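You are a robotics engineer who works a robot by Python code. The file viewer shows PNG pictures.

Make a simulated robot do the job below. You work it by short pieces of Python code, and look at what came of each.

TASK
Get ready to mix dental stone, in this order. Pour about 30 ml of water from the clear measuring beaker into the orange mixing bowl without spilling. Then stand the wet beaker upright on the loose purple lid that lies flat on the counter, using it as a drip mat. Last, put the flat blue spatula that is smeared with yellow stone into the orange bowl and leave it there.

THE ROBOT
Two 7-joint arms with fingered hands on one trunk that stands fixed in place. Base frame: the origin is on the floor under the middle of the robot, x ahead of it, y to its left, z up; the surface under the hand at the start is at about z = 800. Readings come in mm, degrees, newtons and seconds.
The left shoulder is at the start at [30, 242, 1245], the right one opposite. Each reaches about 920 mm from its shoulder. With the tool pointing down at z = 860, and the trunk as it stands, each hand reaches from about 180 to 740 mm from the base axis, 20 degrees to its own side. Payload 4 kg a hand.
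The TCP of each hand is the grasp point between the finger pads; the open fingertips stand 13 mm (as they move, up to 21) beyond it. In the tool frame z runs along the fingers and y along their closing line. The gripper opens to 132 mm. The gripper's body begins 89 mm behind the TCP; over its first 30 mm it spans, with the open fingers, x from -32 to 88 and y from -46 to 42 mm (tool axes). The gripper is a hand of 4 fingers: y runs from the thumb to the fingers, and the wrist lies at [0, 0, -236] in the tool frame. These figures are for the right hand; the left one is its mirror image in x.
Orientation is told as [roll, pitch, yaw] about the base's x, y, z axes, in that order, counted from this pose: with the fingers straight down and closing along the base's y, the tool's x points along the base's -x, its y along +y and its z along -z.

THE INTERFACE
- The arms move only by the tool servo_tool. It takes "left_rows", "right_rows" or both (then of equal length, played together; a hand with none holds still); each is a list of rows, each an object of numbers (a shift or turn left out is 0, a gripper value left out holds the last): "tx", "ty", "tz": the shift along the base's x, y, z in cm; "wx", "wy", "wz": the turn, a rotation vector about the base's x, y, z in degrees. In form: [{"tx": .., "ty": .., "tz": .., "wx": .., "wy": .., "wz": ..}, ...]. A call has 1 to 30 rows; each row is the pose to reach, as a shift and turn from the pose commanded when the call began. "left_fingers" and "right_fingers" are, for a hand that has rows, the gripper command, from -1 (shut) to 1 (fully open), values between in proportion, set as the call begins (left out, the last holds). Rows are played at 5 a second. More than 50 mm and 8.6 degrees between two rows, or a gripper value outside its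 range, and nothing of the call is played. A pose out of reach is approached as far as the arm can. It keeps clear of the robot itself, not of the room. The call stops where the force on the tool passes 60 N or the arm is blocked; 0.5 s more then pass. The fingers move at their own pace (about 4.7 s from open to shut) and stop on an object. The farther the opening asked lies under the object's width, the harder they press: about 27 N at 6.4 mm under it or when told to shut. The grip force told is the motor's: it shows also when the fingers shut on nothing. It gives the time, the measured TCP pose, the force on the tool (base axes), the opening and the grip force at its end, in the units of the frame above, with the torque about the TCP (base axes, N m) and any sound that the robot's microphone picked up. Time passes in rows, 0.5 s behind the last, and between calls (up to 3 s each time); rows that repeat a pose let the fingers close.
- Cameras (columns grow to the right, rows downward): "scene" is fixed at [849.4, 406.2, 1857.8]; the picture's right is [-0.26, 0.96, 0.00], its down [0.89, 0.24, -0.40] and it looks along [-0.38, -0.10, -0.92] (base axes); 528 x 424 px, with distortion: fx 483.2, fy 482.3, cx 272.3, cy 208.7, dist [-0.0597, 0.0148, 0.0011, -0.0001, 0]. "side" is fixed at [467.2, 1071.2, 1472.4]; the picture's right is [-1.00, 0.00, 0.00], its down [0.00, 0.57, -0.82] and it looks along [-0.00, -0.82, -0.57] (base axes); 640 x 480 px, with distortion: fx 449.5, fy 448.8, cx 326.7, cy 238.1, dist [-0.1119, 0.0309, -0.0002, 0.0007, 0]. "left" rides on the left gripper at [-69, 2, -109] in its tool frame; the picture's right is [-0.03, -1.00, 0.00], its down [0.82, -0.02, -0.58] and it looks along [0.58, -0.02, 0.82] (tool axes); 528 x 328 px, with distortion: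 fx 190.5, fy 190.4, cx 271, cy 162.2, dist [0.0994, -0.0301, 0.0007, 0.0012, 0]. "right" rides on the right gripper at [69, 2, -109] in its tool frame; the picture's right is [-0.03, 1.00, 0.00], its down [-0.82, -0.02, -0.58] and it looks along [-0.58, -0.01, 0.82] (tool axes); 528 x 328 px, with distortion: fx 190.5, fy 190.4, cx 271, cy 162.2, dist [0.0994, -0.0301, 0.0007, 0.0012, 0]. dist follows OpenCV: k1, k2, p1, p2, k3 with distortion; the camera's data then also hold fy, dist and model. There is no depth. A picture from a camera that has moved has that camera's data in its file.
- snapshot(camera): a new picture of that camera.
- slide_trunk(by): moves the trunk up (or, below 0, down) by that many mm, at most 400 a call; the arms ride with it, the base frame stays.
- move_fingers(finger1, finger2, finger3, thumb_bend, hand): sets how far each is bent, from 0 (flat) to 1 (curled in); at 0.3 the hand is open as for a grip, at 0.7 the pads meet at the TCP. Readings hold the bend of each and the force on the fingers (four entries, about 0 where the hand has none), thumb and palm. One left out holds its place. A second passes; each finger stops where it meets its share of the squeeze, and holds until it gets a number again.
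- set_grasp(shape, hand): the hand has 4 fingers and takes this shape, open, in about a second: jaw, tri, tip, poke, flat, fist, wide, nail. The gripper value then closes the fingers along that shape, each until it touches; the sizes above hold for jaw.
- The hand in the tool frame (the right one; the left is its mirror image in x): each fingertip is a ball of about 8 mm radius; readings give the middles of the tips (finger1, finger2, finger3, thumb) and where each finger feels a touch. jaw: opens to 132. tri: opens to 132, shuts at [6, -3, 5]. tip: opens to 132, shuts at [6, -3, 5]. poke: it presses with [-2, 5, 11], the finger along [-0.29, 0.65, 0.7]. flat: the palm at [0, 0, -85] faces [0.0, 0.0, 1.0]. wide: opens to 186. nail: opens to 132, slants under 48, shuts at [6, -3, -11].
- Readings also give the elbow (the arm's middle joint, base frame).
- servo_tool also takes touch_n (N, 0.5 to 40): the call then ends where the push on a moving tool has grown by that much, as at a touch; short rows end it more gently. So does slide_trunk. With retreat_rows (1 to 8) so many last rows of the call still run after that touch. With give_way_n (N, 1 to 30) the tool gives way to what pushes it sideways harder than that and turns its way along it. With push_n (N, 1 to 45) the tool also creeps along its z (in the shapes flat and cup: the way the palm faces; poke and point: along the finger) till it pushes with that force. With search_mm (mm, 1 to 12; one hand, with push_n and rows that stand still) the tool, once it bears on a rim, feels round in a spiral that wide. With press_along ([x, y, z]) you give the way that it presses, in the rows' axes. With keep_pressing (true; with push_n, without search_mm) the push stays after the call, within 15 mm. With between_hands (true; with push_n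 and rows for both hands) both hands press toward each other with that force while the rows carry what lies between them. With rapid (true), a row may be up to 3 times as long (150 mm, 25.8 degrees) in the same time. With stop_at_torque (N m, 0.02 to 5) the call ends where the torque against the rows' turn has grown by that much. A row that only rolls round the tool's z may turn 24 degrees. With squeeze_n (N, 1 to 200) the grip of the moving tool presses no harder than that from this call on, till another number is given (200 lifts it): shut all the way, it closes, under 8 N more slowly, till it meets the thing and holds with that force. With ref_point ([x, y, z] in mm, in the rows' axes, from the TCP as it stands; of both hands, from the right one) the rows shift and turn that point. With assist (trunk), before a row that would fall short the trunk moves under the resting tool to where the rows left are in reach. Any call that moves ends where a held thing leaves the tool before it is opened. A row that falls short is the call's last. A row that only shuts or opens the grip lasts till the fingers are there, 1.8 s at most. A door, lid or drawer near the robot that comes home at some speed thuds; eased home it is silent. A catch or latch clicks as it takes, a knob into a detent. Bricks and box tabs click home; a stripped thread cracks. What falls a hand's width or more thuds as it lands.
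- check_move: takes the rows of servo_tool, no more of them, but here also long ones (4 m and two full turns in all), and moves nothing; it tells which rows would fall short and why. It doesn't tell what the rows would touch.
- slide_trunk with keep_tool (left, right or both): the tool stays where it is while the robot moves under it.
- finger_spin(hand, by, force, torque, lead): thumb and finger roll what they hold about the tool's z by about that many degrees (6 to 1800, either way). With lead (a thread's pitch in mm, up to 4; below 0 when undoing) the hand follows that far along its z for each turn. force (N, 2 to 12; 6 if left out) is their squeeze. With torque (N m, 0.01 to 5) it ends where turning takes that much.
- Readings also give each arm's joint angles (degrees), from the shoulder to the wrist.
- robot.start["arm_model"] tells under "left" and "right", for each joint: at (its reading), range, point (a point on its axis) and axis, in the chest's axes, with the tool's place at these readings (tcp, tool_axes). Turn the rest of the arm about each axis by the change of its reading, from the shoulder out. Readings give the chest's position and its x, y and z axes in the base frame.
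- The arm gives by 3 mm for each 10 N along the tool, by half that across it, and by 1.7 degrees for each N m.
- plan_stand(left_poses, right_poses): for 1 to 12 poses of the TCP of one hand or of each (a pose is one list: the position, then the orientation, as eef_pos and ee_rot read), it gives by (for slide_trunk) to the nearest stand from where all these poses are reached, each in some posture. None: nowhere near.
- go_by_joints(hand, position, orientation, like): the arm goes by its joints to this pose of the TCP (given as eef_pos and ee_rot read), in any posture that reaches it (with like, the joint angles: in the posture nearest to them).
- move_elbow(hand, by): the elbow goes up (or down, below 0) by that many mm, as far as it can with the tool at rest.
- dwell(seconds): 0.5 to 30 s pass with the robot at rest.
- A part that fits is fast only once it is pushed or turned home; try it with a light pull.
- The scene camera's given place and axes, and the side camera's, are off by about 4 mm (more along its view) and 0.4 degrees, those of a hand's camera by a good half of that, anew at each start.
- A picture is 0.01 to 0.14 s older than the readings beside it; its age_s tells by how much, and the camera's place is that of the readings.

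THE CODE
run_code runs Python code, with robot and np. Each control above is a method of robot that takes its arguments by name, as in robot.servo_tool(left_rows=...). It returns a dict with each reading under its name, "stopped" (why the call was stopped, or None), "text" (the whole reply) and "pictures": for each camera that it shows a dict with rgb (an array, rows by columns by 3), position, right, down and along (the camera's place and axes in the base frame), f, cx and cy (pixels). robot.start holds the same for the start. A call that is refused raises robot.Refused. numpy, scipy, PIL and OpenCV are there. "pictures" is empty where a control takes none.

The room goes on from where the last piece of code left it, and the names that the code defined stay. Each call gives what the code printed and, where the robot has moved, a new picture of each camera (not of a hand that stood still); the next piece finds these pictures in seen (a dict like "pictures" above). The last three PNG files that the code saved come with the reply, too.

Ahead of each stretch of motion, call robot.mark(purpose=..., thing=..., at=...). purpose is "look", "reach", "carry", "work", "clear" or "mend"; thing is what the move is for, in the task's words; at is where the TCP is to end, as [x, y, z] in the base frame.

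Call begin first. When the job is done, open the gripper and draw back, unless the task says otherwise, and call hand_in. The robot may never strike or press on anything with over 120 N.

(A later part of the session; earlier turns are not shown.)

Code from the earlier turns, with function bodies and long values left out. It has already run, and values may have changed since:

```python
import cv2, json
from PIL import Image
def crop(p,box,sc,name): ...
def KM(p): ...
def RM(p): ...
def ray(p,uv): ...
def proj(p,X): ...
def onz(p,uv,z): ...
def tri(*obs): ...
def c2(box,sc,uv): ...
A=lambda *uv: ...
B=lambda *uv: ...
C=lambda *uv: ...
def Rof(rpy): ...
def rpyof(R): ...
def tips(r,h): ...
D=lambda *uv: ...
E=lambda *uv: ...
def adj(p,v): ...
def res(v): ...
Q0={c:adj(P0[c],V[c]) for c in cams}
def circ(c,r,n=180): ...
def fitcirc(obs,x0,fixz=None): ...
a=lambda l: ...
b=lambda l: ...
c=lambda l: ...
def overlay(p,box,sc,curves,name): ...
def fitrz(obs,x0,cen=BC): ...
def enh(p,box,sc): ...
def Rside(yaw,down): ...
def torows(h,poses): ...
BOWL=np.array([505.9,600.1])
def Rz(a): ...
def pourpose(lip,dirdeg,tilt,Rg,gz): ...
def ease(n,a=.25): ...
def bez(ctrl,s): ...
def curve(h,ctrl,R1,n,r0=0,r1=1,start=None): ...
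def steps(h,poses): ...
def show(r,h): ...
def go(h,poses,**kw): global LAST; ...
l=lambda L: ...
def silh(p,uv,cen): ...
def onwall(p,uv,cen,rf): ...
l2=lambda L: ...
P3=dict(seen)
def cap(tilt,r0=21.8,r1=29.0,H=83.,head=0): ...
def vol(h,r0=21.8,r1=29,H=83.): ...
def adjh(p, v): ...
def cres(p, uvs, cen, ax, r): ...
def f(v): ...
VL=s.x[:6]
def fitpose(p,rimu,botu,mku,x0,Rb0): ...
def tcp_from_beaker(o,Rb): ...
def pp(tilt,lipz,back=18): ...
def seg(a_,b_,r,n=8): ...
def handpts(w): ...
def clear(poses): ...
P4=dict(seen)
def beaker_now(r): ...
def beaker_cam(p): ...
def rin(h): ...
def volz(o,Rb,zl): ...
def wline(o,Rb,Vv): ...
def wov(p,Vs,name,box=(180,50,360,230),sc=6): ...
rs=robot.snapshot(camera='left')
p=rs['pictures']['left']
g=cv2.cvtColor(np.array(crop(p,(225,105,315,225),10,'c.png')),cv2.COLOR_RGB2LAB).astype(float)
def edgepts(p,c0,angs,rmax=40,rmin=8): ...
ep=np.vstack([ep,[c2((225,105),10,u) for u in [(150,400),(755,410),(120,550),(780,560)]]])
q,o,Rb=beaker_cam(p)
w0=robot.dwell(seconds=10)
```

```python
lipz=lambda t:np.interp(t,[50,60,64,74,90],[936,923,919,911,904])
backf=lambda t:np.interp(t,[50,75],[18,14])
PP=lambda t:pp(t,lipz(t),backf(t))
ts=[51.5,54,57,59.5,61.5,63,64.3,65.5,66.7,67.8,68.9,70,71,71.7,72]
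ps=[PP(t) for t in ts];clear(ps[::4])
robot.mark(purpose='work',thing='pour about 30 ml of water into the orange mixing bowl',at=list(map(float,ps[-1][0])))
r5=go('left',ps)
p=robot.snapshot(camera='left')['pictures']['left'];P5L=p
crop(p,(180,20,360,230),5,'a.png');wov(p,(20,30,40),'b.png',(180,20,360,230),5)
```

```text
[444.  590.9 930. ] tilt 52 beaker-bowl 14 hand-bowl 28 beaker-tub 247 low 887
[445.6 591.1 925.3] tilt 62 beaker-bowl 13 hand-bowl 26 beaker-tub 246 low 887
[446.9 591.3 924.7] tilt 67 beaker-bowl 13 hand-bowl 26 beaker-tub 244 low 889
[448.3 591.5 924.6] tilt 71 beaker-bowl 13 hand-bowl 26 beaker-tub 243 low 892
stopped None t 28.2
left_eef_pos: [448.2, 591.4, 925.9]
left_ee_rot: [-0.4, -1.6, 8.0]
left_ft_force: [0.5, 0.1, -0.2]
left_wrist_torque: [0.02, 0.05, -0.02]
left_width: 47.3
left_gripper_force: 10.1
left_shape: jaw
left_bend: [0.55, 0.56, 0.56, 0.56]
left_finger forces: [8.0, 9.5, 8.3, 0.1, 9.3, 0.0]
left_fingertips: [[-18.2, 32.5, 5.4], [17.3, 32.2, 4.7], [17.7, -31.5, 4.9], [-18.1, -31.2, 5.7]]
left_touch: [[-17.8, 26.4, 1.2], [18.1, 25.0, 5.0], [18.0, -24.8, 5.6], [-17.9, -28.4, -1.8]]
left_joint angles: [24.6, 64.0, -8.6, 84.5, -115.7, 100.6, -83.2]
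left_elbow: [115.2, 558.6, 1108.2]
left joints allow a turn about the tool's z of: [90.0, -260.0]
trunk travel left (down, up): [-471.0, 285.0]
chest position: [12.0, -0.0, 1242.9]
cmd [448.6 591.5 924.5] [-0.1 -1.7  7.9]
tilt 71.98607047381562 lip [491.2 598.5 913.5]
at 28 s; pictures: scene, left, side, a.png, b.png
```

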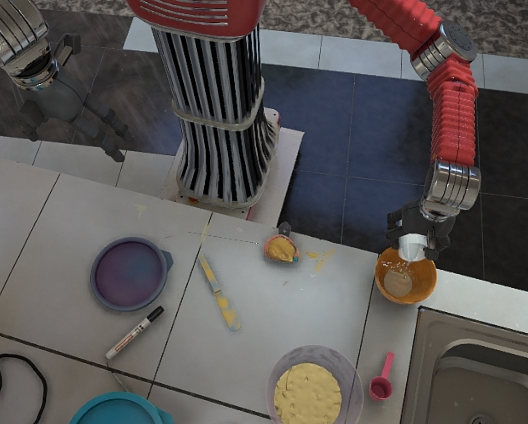

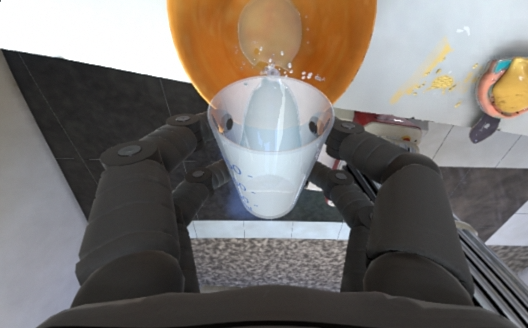

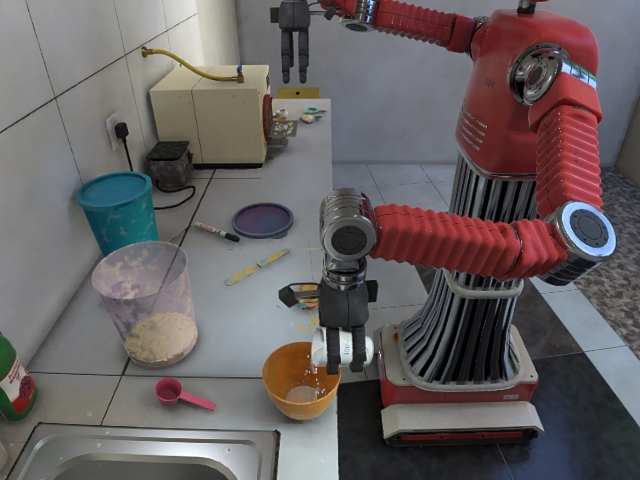

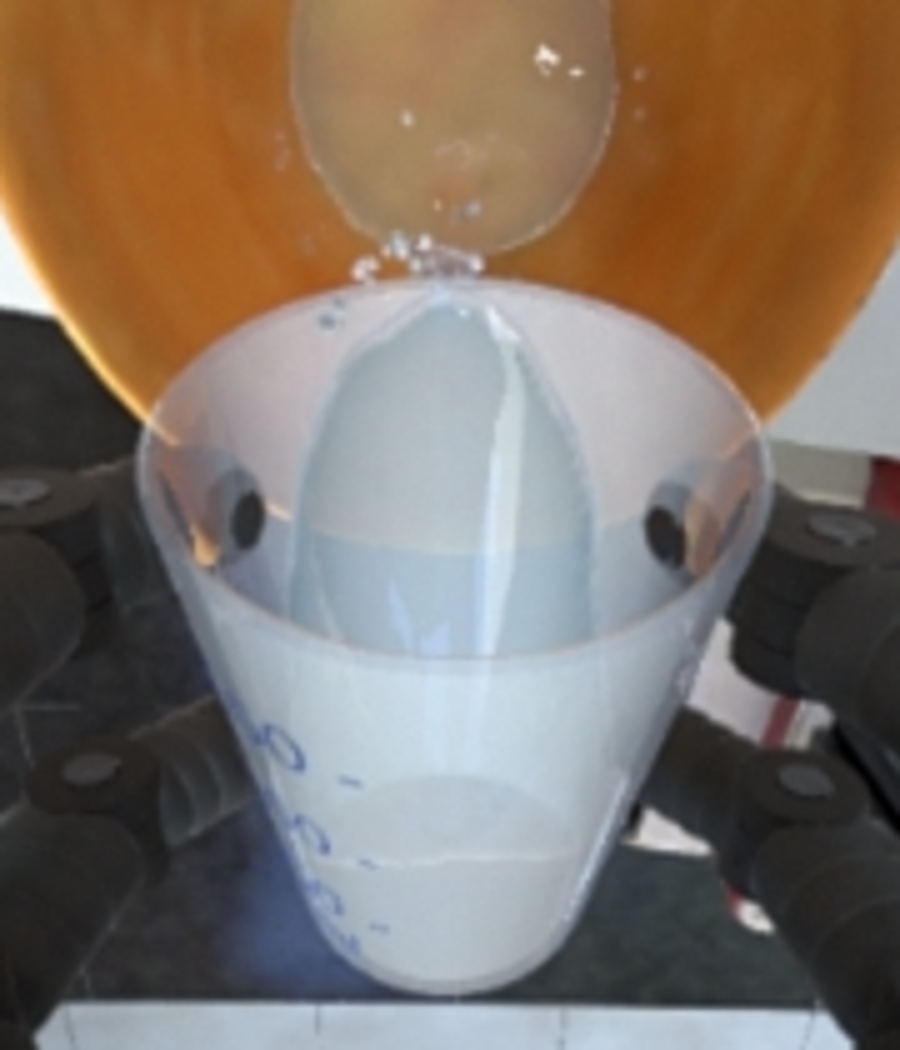

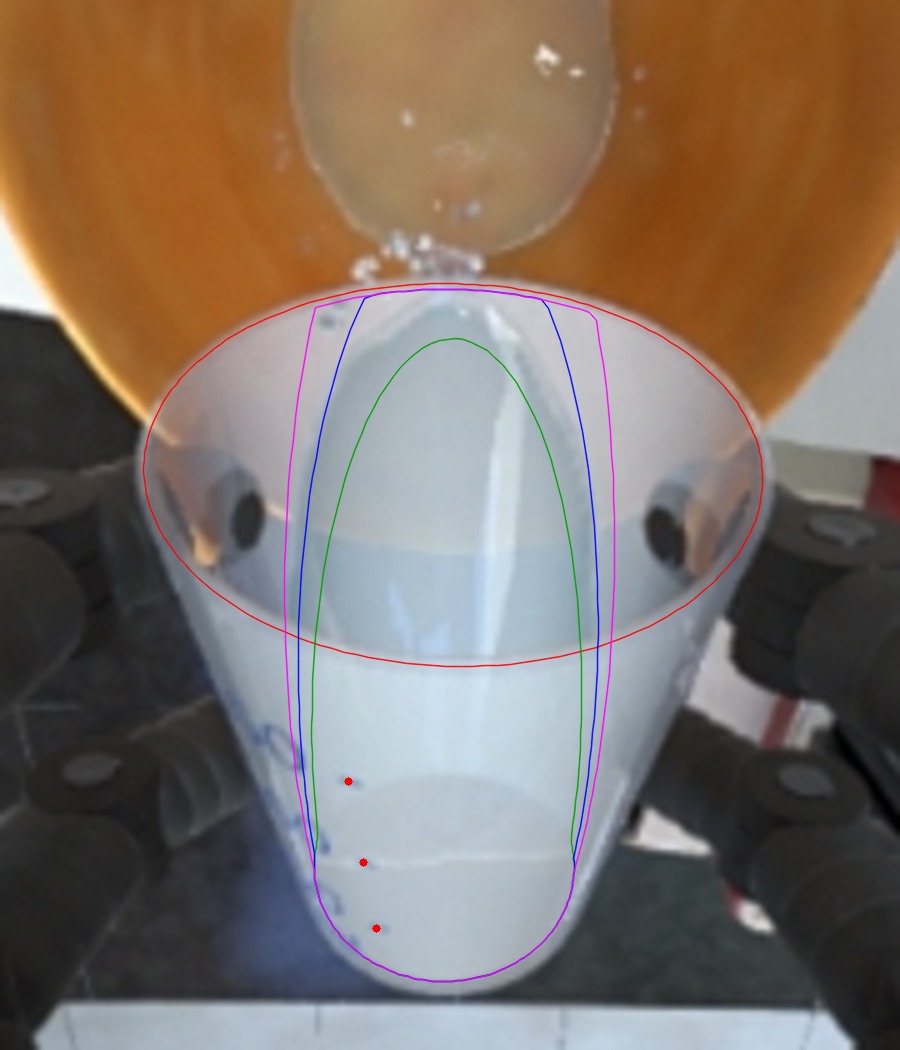

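```python
P5=dict(seen)
w1=robot.dwell(seconds=8);show(w1,'left')
p=robot.snapshot(camera='left')['pictures']['left'];P6L=p
crop(p,(160,0,380,230),5,'a.png');wov(p,(20,25,30),'b.png',(180,20,360,230),5)
ps_=robot.snapshot(camera='scene')['pictures']['scene'];P6S=ps_
crop(ps_,(365,230,450,315),11,'c.png')
```

```text
stopped None t 39.7
left_eef_pos: [447.9, 591.6, 926.2]
left_ee_rot: [-0.4, -1.6, 8.0]
left_ft_force: [-0.3, -0.4, -0.2]
left_mean force: [-0.03, 0.0, -0.42]
left_wrist_torque: [-0.03, -0.02, 0.01]
left_width: 47.3
left_gripper_force: 10.2
left_shape: jaw
left_bend: [0.55, 0.56, 0.56, 0.56]
left_finger forces: [8.0, 9.5, 8.3, 0.0, 9.2, 0.0]
left_fingertips: [[-18.2, 32.5, 5.4], [17.3, 32.2, 4.7], [17.7, -31.5, 4.9], [-18.1, -31.2, 5.7]]
left_touch: [[-18.2, 27.1, 1.7], [18.1, 26.7, 4.8], [17.5, -25.1, 5.3], [-17.5, -28.5, -2.0]]
left_joint angles: [24.6, 64.0, -8.6, 84.5, -115.7, 100.5, -83.2]
left_elbow: [115.2, 558.6, 1108.2]
trunk travel left (down, up): [-471.0, 285.0]
chest position: [11.7, -0.1, 1243.0]
tilt 71.97395351807043 lip [491.1 598.8 913.5]
at 40 s; pictures: scene, side, a.png, b.png, c.png
```

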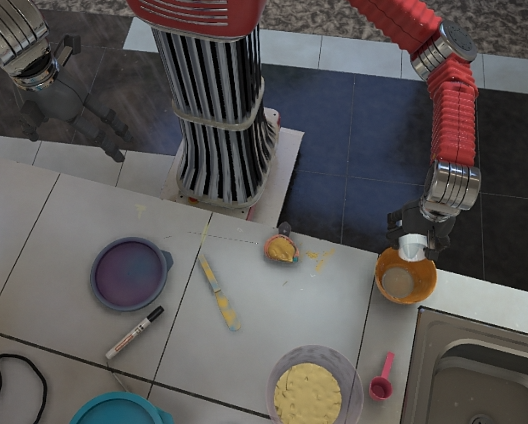

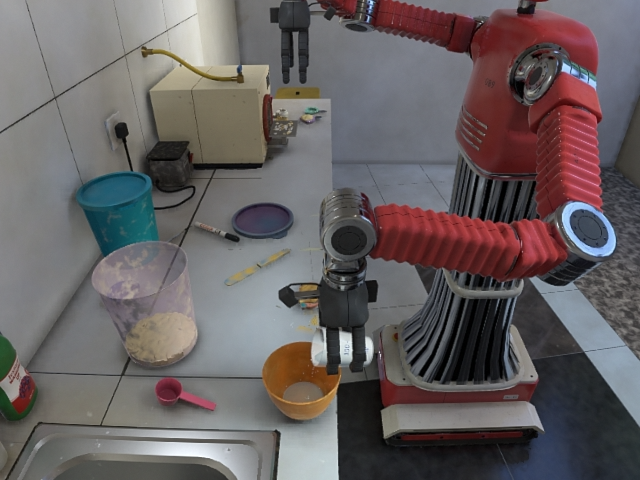

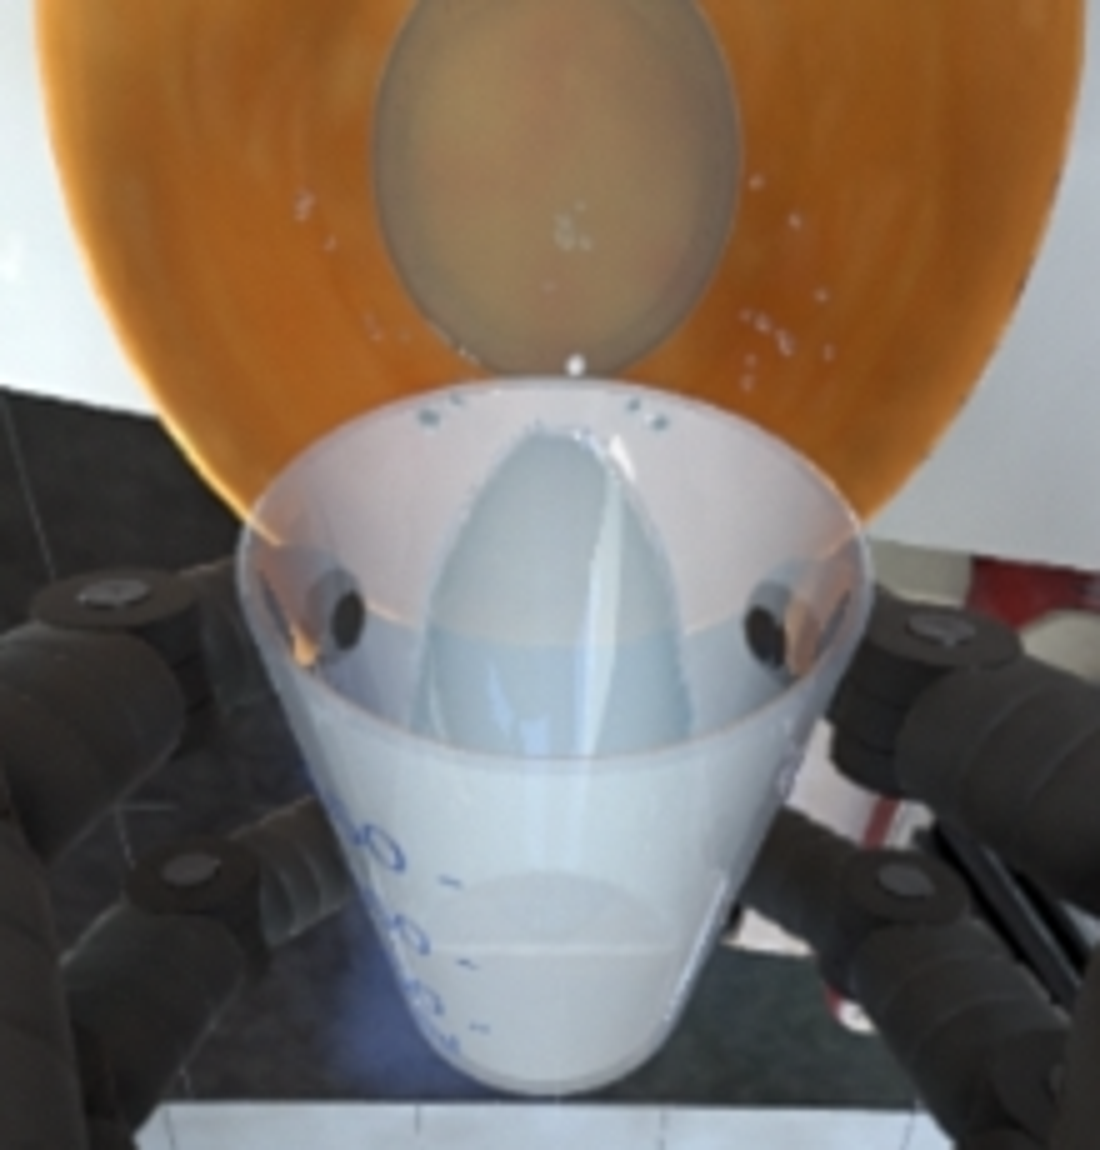

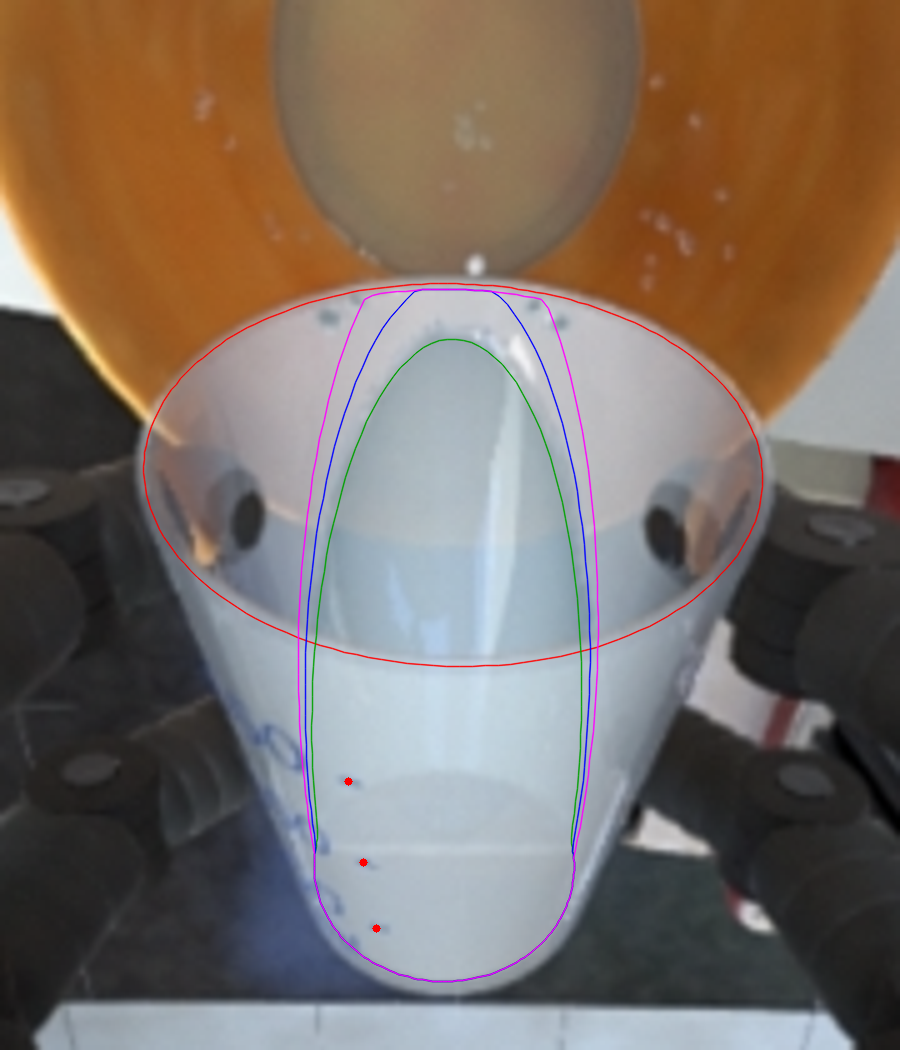

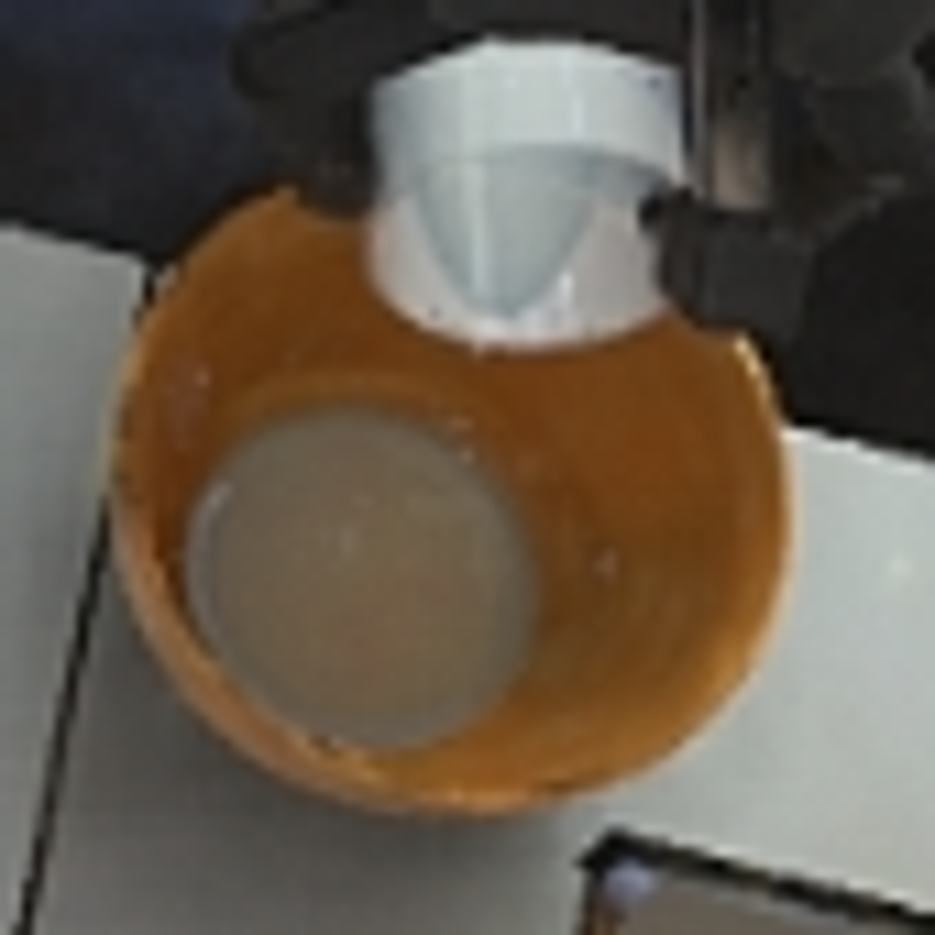

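```python
P6=dict(seen)
uL=[c2((160,0),5,u) for u in [(412,5),(385,60),(372,140),(380,230),(410,305),(460,355),(640,362),(690,315),(725,245),(743,160),(735,70),(705,5)]]
uS=[c2((365,230),11,u) for u in [(350,402),(440,425),(510,490),(541,590),(520,675),(460,735),(400,752),(270,420),(210,480),(185,560),(200,640)]]
print(fitcirc([(adjh(P6L,VL),uL),(Q0['scene'],uS)],[506,600,815,35]))
print(fitrz([(adjh(P6L,VL),uL)],[815,35],BOWL),fitrz([(Q0['scene'],uS)],[815,35],BOWL))
u5=[c2((180,20),5,u) for u in [(297,10),(292,80),(310,165),(350,225),(520,243),(570,205),(605,140),(614,70),(608,10)]]
print('earlier',fitrz([(adjh(P5L,VL),u5)],[815,35],BOWL))
u4=l2([(410,150),(440,95),(490,65),(540,56),(590,68),(640,103),(665,150)])
print('floor',fitrz([(adjh(P4['left'],VL),u4)],[805,25],BOWL))
crop(P6['side'],(255,325,355,425),10,'a.png')
overlay(Q0['side'],(255,325,355,425),10,[(circ([*BOWL,z],r),(0,0,255)) for z,r in((801,28),(820,43),(850,56),(886.3,63.5))],'b.png')
```

```text
(array([507.9, 600.6, 812.4,  35.9]), 0.77)
(array([666.1,  58.6]), 1.01) (array([809.3,  36.3]), 0.66)
earlier (array([670. ,  50.5]), 0.77)
floor (array([818.7,  27.8]), 1.54)
at 40 s; pictures: a.png, b.png
```

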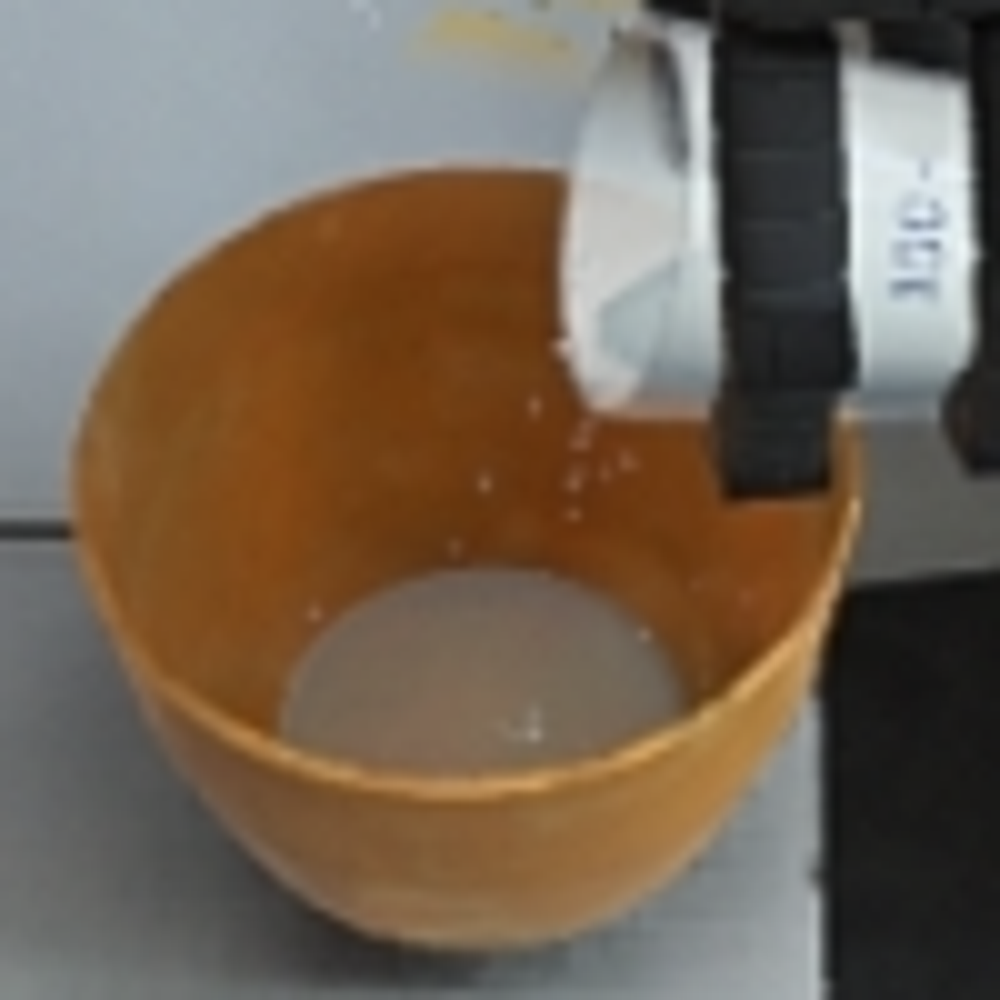

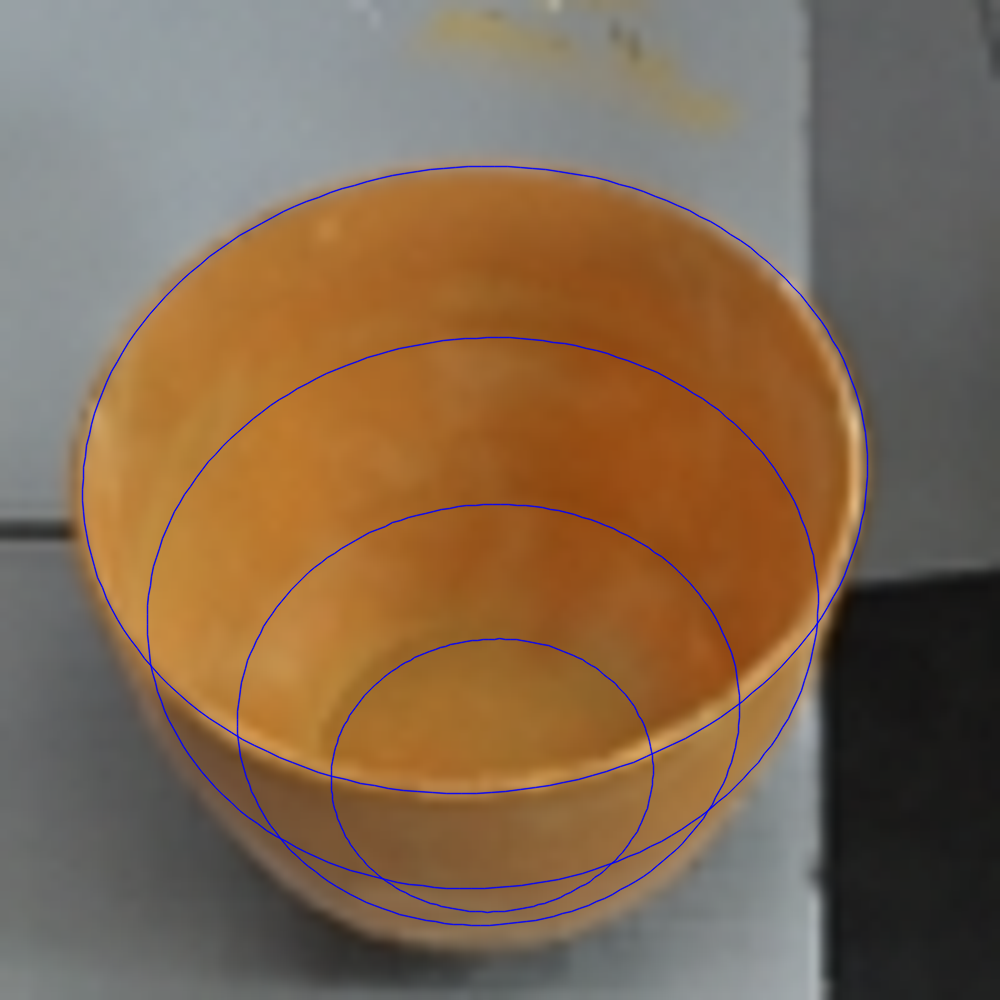

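```python
ps=[PP(t) for t in (72.5,73.0,73.2)]
r7=go('left',ps)
w2=robot.dwell(seconds=6);print(w2['left_mean force'],w2['left_ee_rot'])
p=robot.snapshot(camera='left')['pictures']['left'];P7L=p
crop(p,(160,0,380,230),5,'a.png');wov(p,(15,20,25),'b.png',(180,20,360,230),5)
```

```text
stopped None t 40.6
left_eef_pos: [449.5, 593.6, 926.9]
left_ee_rot: [-0.1, -0.5, 7.9]
left_ft_force: [-0.7, -0.9, 0.0]
left_wrist_torque: [0.02, -0.02, -0.02]
left_width: 47.3
left_gripper_force: 10.5
left_shape: jaw
left_bend: [0.55, 0.56, 0.56, 0.56]
left_finger forces: [7.9, 9.5, 8.3, 0.1, 9.3, 0.0]
left_fingertips: [[-18.2, 32.5, 5.4], [17.3, 32.2, 4.7], [17.7, -31.5, 4.9], [-18.1, -31.2, 5.7]]
left_touch: [[-18.8, 27.4, 1.5], [17.7, 25.5, 4.3], [16.9, -25.8, 4.8], [-18.5, -28.7, -1.6]]
left_joint angles: [26.8, 63.4, -10.2, 83.2, -116.5, 101.9, -83.6]
left_elbow: [125.1, 554.1, 1107.2]
left joints allow a turn about the tool's z of: [90.0, -260.0]
trunk travel left (down, up): [-471.0, 285.0]
chest position: [11.8, -0.1, 1243.0]
cmd [449.1 591.6 924.5] [-0.1 -0.5  7.9]
[-0.11, 0.06, -0.52] [-0.1, -0.5, 7.9]
tilt 73.04493408787245 lip [492.5 600.  912.4]
at 47 s; pictures: scene, side, a.png, b.png
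```

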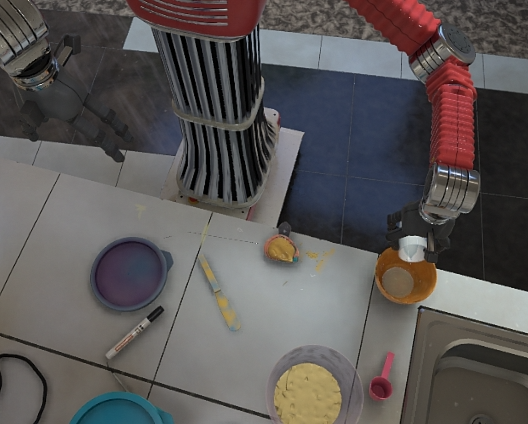

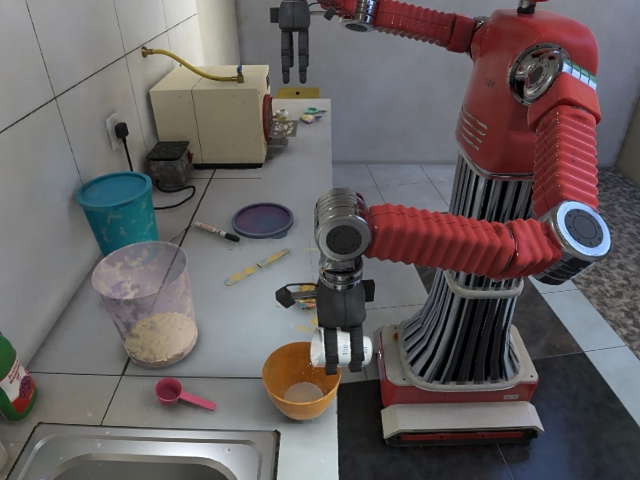

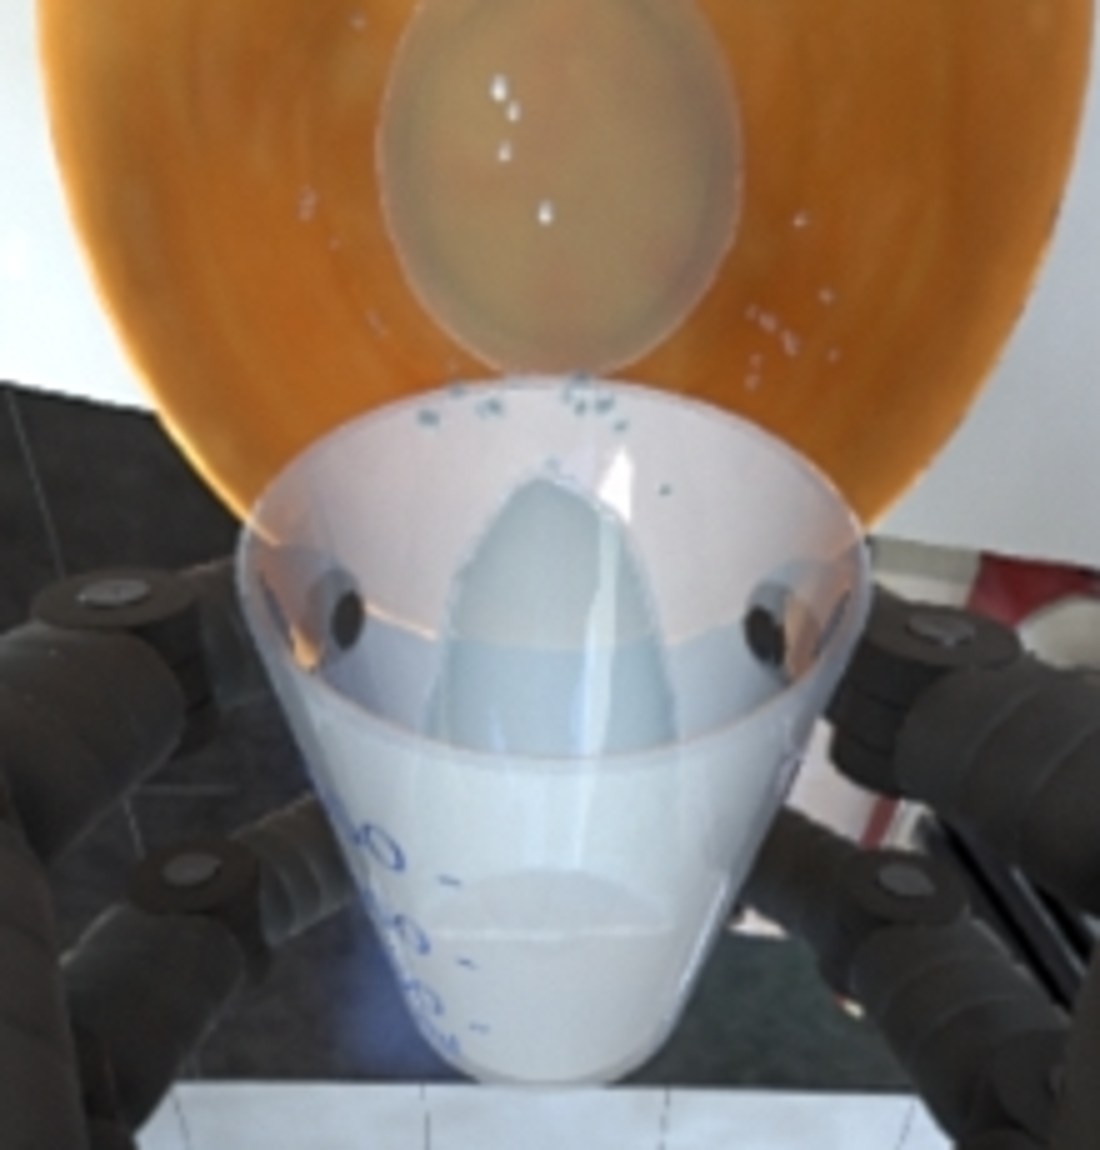

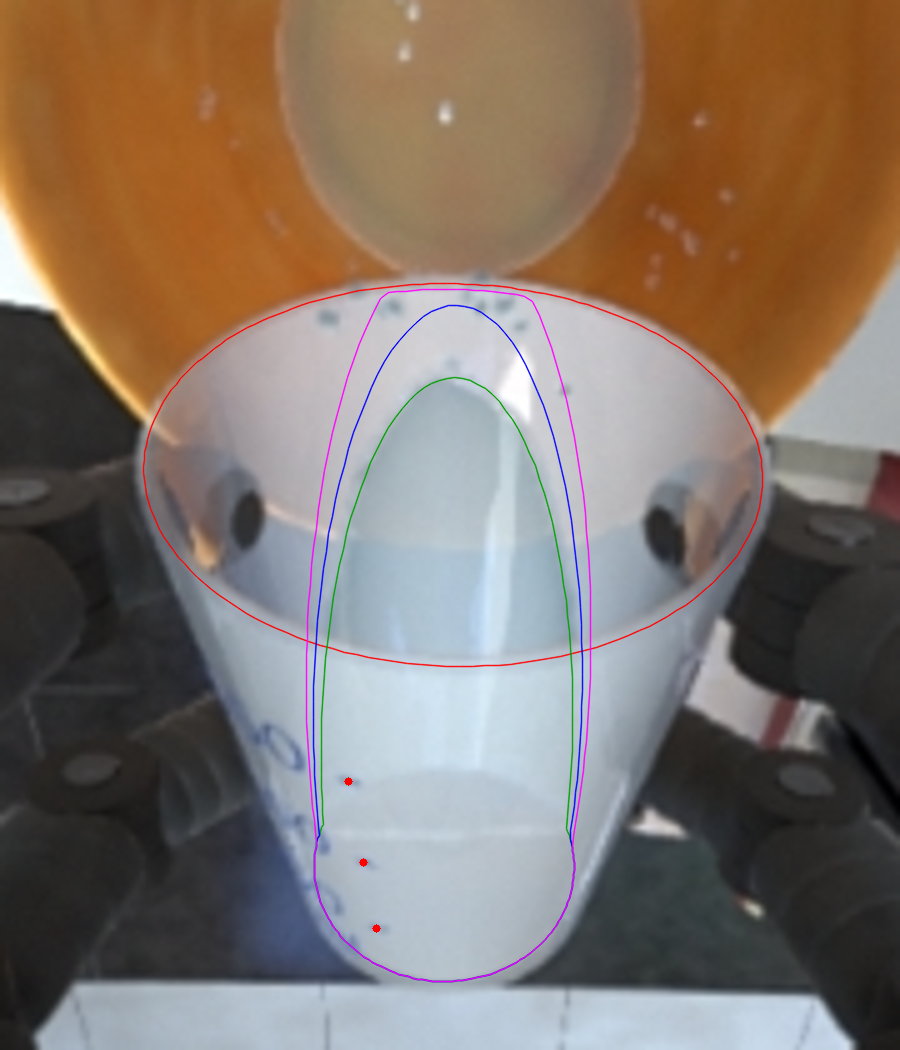

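```python
P7=dict(seen)
rs=robot.snapshot(camera='left');print(rs['text']);p=rs['pictures']['left'];P8L=p
im=Image.new('RGB',(1800,920))
for i,pp_ in enumerate((P6L,P7L,P8L)): im.paste(crop(pp_,(195,0,345,230),4,'a.png'),(600*i,0))
im.save('a.png')
im=Image.new('RGB',(1820,1120))
for i,pp_ in enumerate((P6['side'],P7['side'])): im.paste(crop(pp_,(255,320,385,480),7,'b.png'),(910*i,0))
im.save('b.png')
im=Image.new('RGB',(1800,1020))
for i,pp_ in enumerate((P6['scene'],P7['scene'])): im.paste(crop(pp_,(310,150,460,320),6,'c.png'),(900*i,0))
im.save('c.png')
```

```text
taken
at 48 s; pictures: a.png, b.png, c.png
```

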